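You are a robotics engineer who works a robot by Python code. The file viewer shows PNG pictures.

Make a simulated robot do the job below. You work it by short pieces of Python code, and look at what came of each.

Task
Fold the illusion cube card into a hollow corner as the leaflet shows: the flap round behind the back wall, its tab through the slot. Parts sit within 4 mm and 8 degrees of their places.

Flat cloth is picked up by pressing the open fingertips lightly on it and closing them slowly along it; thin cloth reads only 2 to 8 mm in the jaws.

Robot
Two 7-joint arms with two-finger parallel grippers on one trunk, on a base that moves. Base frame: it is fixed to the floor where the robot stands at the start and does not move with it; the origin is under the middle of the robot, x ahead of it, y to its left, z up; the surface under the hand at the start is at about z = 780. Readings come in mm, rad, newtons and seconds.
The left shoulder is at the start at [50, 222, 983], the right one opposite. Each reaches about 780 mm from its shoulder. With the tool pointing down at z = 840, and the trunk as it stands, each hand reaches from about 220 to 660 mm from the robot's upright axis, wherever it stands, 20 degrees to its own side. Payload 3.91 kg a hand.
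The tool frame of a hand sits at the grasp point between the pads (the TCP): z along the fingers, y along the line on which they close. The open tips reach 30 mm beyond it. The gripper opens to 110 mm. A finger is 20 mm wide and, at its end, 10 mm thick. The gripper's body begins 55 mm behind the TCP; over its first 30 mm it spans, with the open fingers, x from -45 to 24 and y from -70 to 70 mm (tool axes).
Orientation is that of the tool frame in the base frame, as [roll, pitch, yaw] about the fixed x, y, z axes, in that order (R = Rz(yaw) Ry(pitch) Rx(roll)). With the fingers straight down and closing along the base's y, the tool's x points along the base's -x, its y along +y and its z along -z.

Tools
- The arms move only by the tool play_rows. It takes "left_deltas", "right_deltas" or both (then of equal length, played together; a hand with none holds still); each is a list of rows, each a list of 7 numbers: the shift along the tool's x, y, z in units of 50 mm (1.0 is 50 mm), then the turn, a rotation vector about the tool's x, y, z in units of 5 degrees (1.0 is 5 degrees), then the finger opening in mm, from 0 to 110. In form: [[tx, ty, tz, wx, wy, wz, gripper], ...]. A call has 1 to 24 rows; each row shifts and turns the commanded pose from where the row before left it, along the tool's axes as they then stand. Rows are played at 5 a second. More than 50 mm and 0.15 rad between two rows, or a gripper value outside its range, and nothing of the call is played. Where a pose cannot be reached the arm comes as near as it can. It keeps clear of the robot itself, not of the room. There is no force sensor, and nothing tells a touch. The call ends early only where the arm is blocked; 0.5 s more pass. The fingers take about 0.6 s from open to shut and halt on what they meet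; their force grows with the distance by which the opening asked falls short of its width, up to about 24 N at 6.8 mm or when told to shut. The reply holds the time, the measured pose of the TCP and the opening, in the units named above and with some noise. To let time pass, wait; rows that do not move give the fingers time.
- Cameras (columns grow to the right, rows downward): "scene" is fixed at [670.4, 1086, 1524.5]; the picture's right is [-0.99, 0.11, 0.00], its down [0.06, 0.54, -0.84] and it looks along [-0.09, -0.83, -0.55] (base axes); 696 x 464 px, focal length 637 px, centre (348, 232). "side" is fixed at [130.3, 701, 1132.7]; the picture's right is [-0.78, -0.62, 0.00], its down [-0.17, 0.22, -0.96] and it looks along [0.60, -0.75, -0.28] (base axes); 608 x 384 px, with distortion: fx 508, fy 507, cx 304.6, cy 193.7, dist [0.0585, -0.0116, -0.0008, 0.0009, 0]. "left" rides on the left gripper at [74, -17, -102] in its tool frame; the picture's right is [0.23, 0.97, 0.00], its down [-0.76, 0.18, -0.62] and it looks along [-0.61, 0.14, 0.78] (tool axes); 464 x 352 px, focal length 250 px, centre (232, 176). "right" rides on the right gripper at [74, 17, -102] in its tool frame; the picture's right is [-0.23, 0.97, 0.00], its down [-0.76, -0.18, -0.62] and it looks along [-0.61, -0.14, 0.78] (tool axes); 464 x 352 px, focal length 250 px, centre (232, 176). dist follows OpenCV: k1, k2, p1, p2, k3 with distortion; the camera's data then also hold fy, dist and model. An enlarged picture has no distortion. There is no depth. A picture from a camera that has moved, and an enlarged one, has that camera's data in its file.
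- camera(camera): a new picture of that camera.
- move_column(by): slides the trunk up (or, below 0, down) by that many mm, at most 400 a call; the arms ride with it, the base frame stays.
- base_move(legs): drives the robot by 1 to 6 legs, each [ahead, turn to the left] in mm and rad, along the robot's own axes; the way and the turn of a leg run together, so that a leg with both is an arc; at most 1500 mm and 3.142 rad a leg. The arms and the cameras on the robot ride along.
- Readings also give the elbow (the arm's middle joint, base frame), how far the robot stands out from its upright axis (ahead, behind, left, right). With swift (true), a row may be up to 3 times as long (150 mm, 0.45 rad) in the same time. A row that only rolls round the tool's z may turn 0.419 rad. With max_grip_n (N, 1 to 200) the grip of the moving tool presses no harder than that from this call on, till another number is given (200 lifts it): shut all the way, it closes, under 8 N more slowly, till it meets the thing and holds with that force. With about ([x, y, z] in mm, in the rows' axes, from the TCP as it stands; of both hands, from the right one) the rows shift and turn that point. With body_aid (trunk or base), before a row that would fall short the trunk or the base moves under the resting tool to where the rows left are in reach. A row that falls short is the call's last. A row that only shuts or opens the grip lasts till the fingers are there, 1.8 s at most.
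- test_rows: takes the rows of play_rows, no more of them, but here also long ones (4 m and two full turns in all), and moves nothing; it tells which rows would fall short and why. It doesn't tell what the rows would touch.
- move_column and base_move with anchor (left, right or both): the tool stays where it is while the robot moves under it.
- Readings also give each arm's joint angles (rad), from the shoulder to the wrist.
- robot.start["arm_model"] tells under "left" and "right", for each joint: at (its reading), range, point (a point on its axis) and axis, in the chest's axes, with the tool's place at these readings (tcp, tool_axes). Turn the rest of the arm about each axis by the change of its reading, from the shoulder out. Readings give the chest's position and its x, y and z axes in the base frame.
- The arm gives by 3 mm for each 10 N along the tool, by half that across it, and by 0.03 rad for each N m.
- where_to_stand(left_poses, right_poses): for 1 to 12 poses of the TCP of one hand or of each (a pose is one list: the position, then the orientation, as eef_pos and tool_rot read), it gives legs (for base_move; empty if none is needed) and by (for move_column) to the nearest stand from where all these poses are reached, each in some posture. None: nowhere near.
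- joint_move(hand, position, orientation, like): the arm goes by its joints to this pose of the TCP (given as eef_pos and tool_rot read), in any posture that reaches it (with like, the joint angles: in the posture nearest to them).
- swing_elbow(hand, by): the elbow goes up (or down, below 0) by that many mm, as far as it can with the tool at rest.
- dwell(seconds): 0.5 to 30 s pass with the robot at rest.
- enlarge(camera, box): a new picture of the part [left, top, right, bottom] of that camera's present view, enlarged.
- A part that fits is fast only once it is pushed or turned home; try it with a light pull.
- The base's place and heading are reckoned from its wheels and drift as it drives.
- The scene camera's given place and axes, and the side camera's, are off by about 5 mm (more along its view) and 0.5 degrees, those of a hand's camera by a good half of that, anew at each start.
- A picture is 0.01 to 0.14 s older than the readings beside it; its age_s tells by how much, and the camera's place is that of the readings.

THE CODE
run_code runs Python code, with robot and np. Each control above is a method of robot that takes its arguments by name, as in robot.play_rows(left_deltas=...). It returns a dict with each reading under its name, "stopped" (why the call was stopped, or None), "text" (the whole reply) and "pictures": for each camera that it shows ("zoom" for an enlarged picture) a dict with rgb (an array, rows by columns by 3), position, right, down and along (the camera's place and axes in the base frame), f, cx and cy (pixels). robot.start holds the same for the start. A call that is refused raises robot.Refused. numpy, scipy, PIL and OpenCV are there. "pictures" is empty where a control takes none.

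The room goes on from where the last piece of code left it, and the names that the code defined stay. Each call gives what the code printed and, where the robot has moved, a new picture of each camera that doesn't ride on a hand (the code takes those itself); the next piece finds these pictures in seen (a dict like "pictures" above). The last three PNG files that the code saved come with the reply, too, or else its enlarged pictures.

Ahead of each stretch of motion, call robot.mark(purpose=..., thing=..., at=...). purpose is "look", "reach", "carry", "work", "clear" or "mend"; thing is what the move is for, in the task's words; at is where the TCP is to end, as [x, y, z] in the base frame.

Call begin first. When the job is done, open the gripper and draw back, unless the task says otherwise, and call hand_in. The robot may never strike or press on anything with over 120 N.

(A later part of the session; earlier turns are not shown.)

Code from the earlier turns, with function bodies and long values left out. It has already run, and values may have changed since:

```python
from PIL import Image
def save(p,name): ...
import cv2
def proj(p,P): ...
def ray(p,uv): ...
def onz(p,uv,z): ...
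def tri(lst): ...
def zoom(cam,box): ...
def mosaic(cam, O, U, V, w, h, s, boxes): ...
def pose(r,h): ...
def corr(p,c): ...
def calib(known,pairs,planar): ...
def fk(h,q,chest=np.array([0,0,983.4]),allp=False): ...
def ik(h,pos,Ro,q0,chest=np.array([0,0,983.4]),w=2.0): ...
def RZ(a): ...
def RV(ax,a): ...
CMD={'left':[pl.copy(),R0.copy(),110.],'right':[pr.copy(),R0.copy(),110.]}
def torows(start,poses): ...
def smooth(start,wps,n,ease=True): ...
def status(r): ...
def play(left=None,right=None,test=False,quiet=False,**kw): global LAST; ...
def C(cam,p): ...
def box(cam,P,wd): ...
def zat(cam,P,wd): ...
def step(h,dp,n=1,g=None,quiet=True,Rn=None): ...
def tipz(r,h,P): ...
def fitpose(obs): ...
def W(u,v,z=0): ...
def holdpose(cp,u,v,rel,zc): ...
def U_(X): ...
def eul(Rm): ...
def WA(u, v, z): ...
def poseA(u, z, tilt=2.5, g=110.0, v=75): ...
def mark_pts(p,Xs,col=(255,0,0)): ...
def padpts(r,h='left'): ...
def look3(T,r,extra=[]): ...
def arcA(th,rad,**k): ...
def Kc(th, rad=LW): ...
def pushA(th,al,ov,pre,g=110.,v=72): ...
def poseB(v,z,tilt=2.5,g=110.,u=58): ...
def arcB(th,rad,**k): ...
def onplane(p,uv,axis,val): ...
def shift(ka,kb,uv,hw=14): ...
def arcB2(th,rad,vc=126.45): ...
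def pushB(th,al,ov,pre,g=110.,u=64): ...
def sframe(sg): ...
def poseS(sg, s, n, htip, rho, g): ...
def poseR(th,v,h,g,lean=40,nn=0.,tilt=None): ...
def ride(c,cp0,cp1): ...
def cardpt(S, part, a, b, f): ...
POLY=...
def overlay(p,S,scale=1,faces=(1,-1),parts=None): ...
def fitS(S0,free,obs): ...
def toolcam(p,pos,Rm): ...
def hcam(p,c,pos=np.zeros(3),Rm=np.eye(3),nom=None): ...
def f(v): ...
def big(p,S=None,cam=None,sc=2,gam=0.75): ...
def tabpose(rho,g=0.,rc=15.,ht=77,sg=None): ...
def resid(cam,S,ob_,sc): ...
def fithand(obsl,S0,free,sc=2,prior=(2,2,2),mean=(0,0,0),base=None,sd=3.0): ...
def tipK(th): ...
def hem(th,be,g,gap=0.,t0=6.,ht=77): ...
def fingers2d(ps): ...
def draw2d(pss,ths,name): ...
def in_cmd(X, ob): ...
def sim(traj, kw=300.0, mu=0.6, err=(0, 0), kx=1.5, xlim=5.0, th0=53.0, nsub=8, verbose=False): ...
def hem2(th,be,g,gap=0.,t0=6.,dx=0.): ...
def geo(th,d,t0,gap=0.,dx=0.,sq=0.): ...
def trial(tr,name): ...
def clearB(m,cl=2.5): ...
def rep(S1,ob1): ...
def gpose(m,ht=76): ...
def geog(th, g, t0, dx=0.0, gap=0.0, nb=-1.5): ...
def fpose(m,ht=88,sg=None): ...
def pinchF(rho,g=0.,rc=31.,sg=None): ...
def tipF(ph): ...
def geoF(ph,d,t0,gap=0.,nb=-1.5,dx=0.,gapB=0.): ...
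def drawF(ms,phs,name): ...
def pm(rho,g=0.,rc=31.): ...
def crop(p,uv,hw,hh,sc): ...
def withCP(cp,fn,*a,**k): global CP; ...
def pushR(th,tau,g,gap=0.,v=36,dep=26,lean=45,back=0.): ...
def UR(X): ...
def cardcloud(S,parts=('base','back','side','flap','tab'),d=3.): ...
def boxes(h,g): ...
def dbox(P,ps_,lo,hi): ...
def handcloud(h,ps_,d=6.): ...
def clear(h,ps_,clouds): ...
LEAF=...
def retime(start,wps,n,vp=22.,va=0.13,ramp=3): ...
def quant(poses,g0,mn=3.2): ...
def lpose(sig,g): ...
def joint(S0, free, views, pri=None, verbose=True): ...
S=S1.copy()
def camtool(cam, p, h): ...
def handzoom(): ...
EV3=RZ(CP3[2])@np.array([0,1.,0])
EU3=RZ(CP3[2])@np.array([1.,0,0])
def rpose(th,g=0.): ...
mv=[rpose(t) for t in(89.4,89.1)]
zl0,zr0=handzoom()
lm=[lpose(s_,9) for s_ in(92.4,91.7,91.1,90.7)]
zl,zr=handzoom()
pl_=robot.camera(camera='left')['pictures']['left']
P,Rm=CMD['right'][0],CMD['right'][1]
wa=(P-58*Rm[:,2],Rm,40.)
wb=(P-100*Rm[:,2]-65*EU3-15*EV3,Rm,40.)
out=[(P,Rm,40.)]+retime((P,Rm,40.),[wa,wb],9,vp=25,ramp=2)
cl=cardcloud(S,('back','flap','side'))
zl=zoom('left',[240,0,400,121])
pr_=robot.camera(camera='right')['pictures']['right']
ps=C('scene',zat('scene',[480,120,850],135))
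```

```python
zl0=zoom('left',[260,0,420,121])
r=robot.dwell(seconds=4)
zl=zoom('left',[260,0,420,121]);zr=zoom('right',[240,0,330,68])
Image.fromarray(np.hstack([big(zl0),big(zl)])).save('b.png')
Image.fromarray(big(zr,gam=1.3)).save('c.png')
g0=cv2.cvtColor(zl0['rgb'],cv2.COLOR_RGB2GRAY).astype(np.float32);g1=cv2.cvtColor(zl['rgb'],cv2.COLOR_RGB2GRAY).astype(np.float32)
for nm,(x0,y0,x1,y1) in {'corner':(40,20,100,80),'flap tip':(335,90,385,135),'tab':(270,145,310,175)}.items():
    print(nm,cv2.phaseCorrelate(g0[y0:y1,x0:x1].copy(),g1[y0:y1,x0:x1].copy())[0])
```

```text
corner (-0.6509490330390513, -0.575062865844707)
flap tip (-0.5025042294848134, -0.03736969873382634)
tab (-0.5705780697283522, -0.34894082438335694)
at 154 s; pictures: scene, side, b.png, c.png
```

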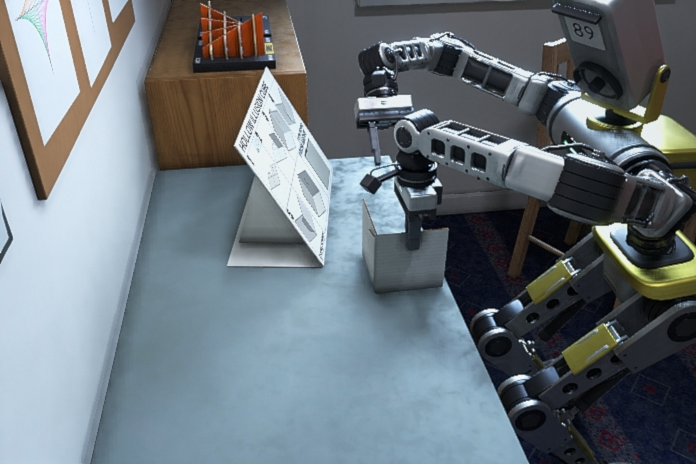

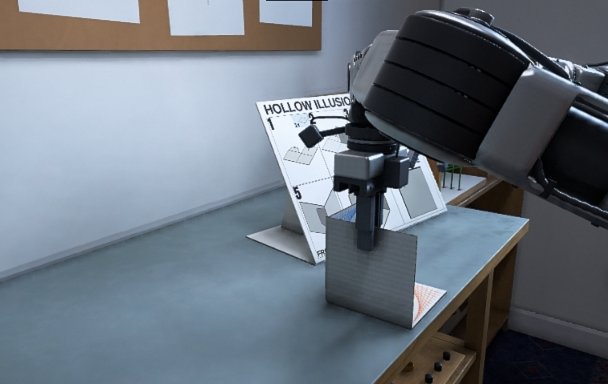

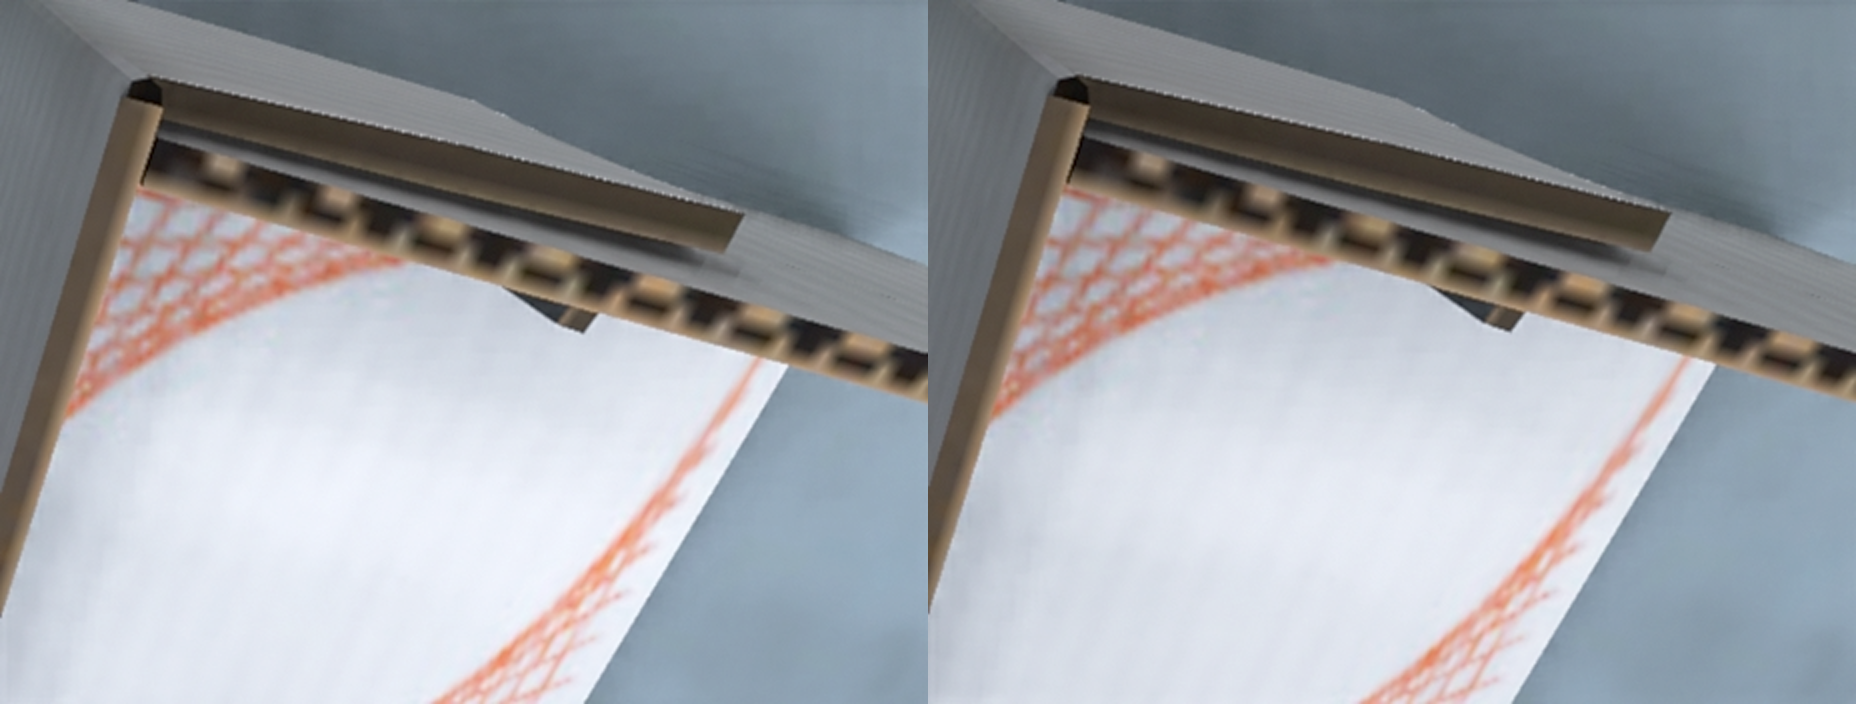

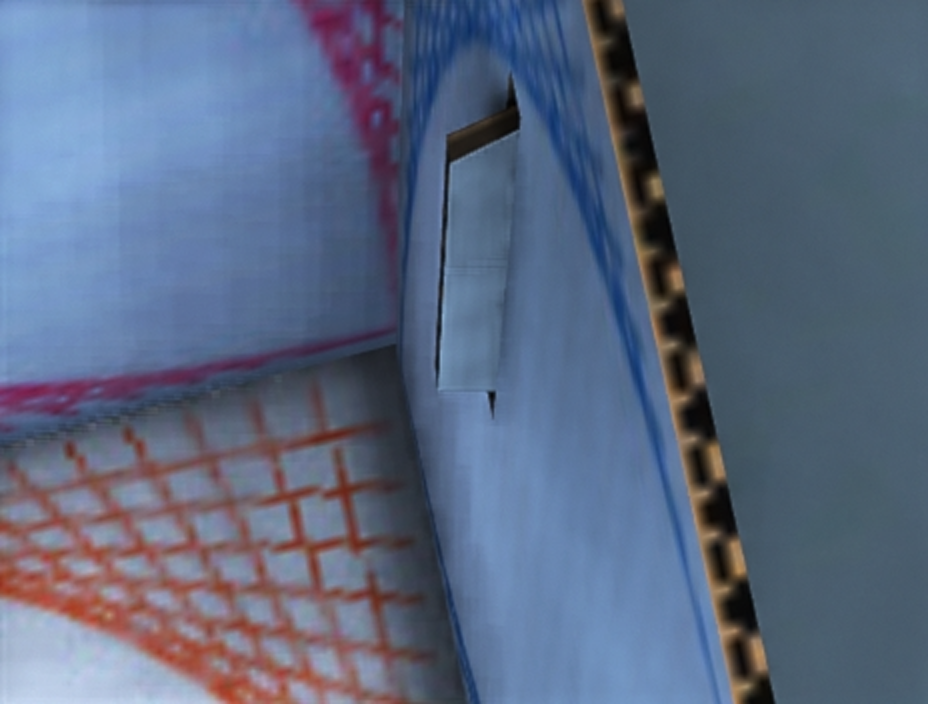

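```python
P,Rm=CMD['left'][0],CMD['left'][1]
wa=(P-50*Rm[:,2],Rm,45.);wb=(P+np.array([-25,60,95.]),Rm,45.)
out=[(P,Rm,45.)]+retime((P,Rm,45.),[wa,wb],8,vp=25,ramp=2)
cl=cardcloud(S,('back','flap','side'));cl['R']=handcloud('right',CMD['right'])
for p_ in out: print(p_[0],clear('left',p_,cl))
t=robot.test_rows(left_deltas=torows(CMD['left'],out));print(t['text'])
assert 'every row is in reach' in t['text']
robot.mark(purpose='clear',thing='side wall of the illusion cube card',at=[float(v) for v in wb[0]])
r=play(left=out)
ps=C('scene',zat('scene',[475,110,850],160));pd=C('side',zat('side',[470,110,845],230))
Image.fromarray(big(ps)).save('a.png');Image.fromarray(big(pd)).save('b.png')
pl_=robot.camera(camera='left')['pictures']['left'];zr=zoom('right',[240,0,330,68])
Image.fromarray(np.hstack([big(pl_),big(zr,gam=1.0)])).save('c.png')
```

```text
[455.69 153.28 911.87] back:f+ 53.4 | flap:f+ 56.9 | side:f+ 22.1 | R:body 100.4
[455.85 152.95 920.49] back:f+ 53.3 | flap:f+ 56.8 | side:f- 22.3 | R:body 100.6
[456.03 152.57 937.21] back:f+ 53.2 | flap:f+ 57.4 | side:f- 22.2 | R:body 103.2
[456.1  152.43 958.36] back:f+ 55.3 | flap:f+ 63.2 | side:f- 27.4 | R:body 110.5
[453.57 158.49 977.7 ] back:f+ 65.2 | flap:f+ 74.6 | side:f+ 38.5 | R:body 125.4
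[447.29 173.53 990.83] back:f+ 77.2 | flap:f+ 85.2 | side:f+ 47.9 | R:body 145.4
[439.97 191.07 999.79] back:f+ 88.0 | flap:f+ 95.9 | side:f+ 56.9 | R:body 161.5
[ 433.68  206.12 1004.99] back:f+ 97.8 | flap:f+ 105.4 | side:f+ 65.3 | R:body 175.9
[ 430.69  213.28 1006.87] back:f+ 102.8 | flap:f+ 110.1 | side:f+ 69.8 | R:body 182.9
every row is in reach
left pos [ 431.8  212.4 1007.4] err [ 1.11 -0.88  0.53] rot err [-0.16 -0.02  0.22] open 44.7 q [ 2.29  0.73 -1.87  1.59 -1.04  1.77  0.89] elb [230.6, 405.4, 1133.2]
right pos [467.5 -45.4 978.7] err [0.26 0.77 0.61] rot err [-0.05 -0.14 -0.16] open 40.2 q [ 1.86  0.67 -1.57  1.54 -0.81  1.18 -0.79] elb [287.4, -389.5, 1054.5]
t 156.0 stopped None chest [-0.2, 0.8, 982.5]
at 156 s; pictures: scene, side, a.png, b.png, c.png
```

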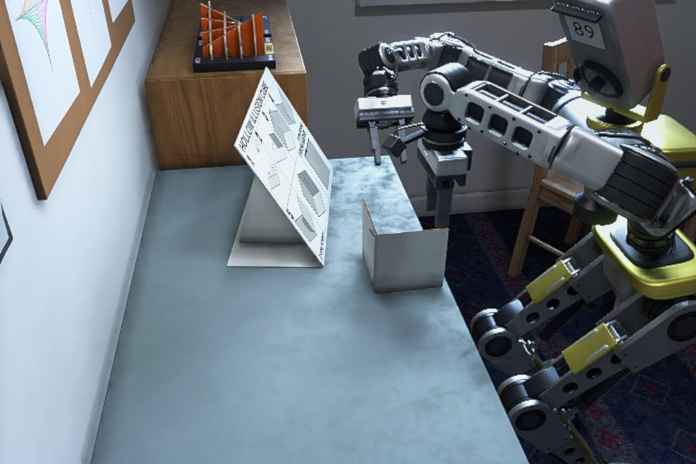

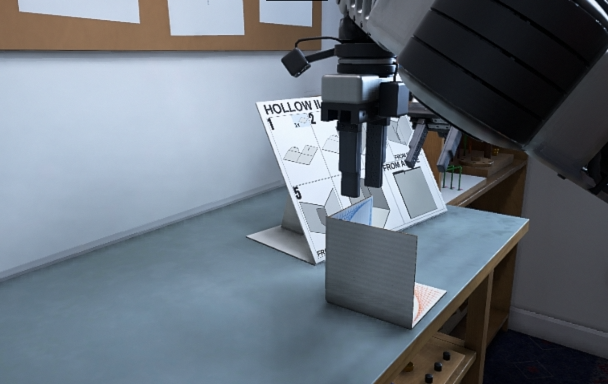

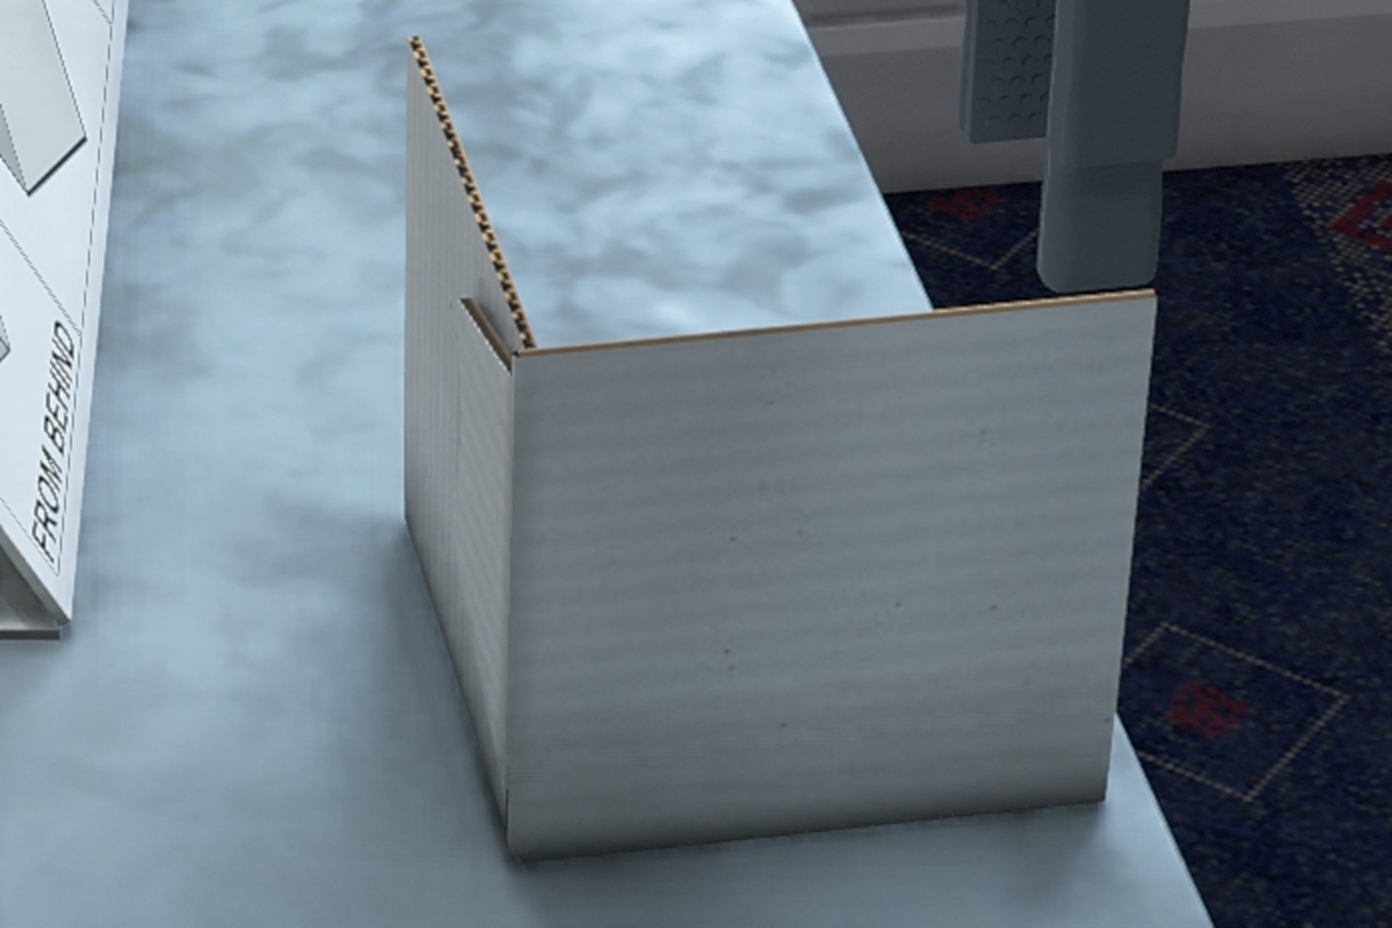

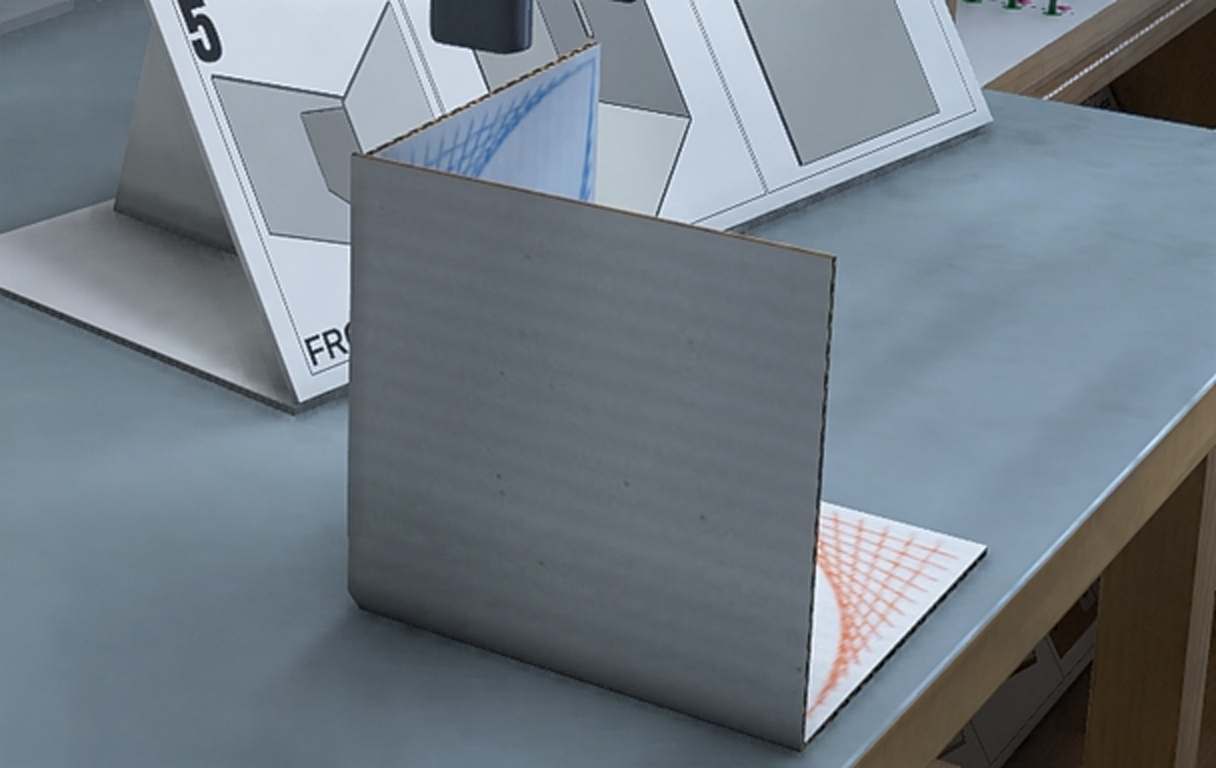

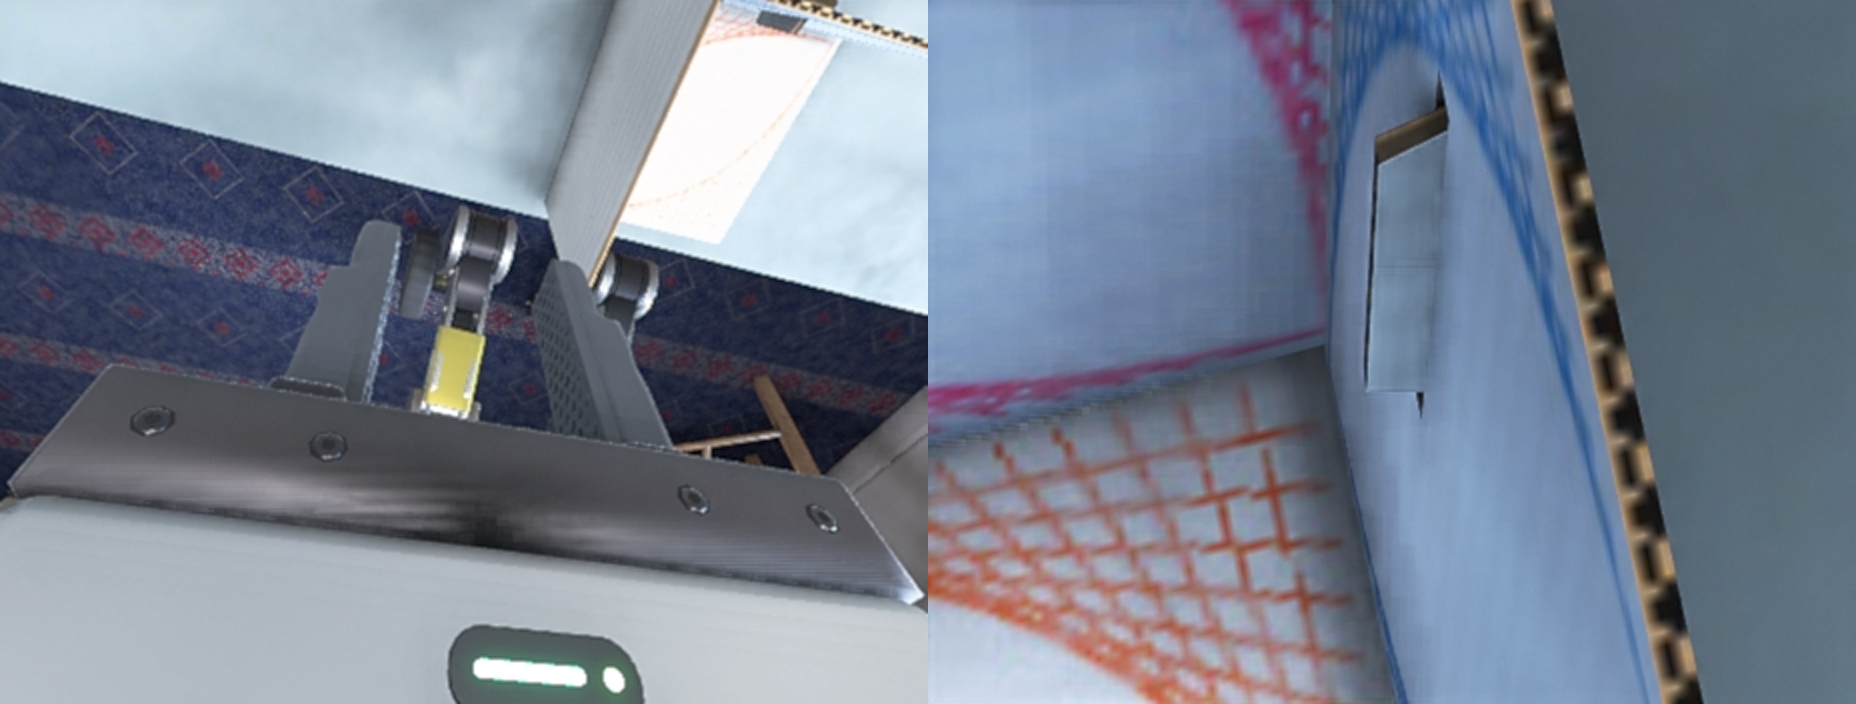

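```python
os_=[(('side',0.2,129.6,-1),(1156,299)),(('side',0.2,129.6,1),(1154,289)),(('side',133.4,129.6,-1),(518,357)),(('side',0.2,0,-1),(1105,800)),(('back',0,0,-1),(405,520)),
 (('back',0,129.7,-1),(408,37)),(('back',0,129.7,1),(419,36)),(('flap',49.5,111.5,-1),(460,299)),(('flap',49.5,111.5,1),(471,298))]
od_=[(('side',0.2,129.6,-1),(832,259)),(('side',133.4,129.6,-1),(353,156)),(('base',0,0,1),(987,547)),(('back',0,129.7,1),(599,43)),(('side',0.2,0,-1),(801,747))]
or_=[(('tab',11,95.6,1),(1375-928,135)),(('tab',11,95.6,-1),(1379-928,163)),(('tab',11,63.5,-1),(1368-928,391)),(('back',82,100.7,1),(1439-928,70)),(('back',77.5,59,1),(1421-928,419)),
 (('back',0,129.7,-1),('back',127.5,129.7,-1),(1551-928,3)),(('back',0,129.7,-1),('back',127.5,129.7,-1),(1701-928,700)),(('back',0,129.7,1),('back',127.5,129.7,1),(1511-928,3)),(('back',0,129.7,1),('back',127.5,129.7,1),(1660-928,700))]
SF,cams=joint(S,[0,1,2,3,4,5,6],[(ps,os_,0.7,0.03,2.5),(pd,od_,0.7,0.03,2.5),(zr,or_,3,0.5,3)],verbose=False)
N=np.r_[SF[:3],90,90,90,90]
for nm in('back','side','flap','tab'):
    print(nm,'largest corner offset from its place, mm: %.1f'%max(np.linalg.norm(cardpt(SF,nm,a,b,0)-cardpt(N,nm,a,b,0)) for a,b in POLY[nm]))
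n_=cardpt(SF,'back',0,0,1)-cardpt(SF,'back',0,0,0);n_/=np.linalg.norm(n_)
print('tab sticks out by',(cardpt(SF,'tab',11,80,0)-cardpt(SF,'back',80,80,1))@n_)
Image.fromarray(big(ps,SF,cams[0])).save('a.png')
st=robot.start['pictures']['scene']['rgb'];nw=robot.camera(camera='scene')['pictures']['scene']['rgb']
Image.fromarray(np.hstack([st,nw])).save('b.png')
```

```text
S [397.16  19.7    3.55  89.66  90.32  89.03  95.12] sd [0.74 1.04 0.16 0.19 0.22 0.38 2.8 ]
0 cam corr [ 0.2  -0.04  0.   -0.01 -0.01  0.01]
1 cam corr [-0.2  -0.02  0.24 -0.01 -0.   -0.01]
2 cam corr [ 0.14  1.09 -1.03  0.36  0.16  0.11]
back largest corner offset from its place, mm: 0.8
side largest corner offset from its place, mm: 0.7
flap largest corner offset from its place, mm: 1.1
tab largest corner offset from its place, mm: 1.0
tab sticks out by 5.447721355595223
at 156 s; pictures: a.png, b.png
```

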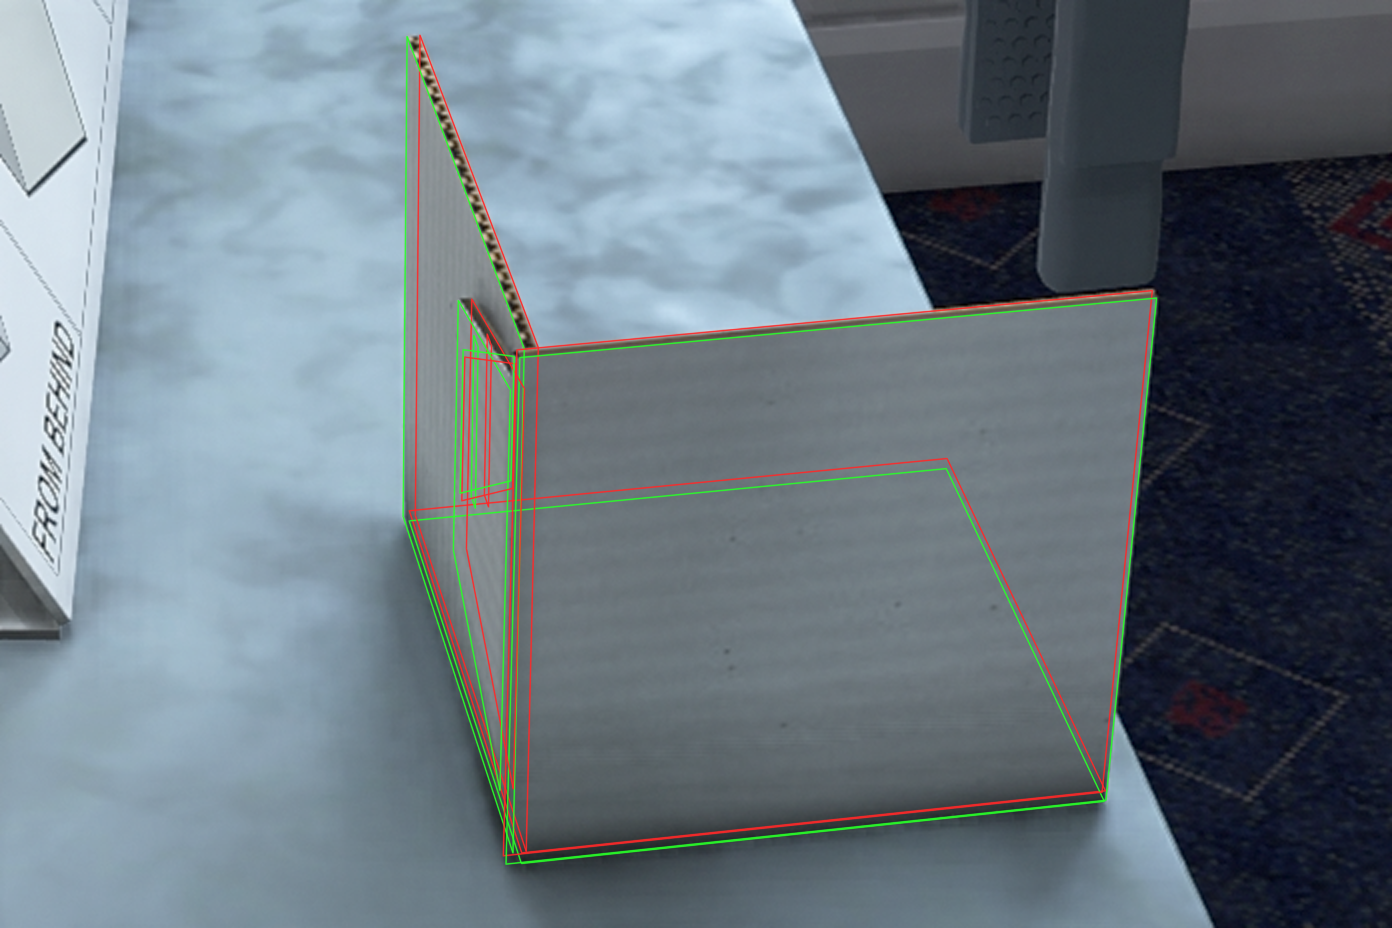

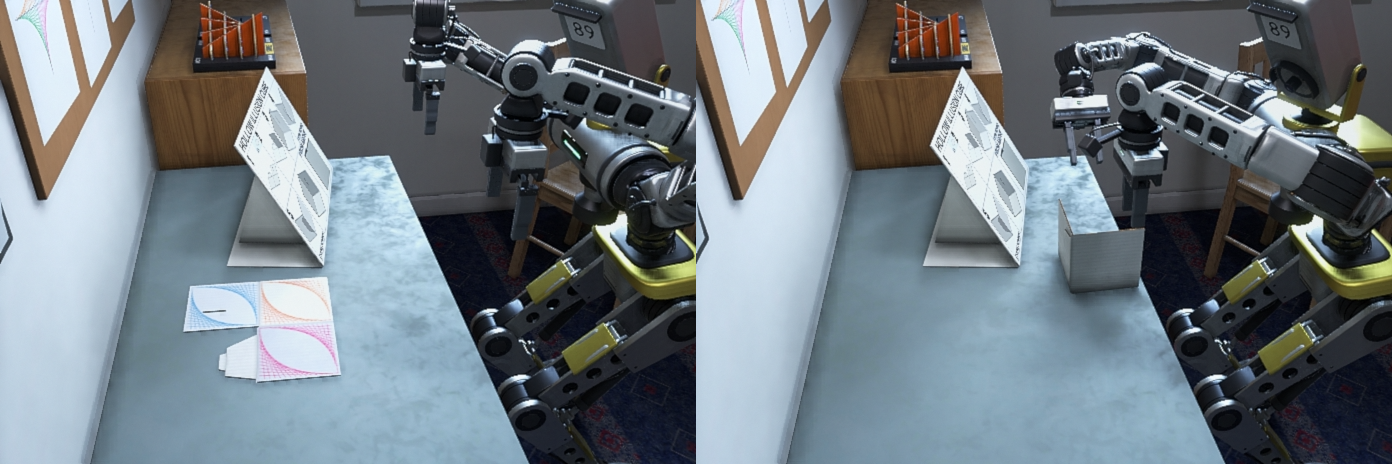

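Request:
hand_in()

```text
Handed in.
```

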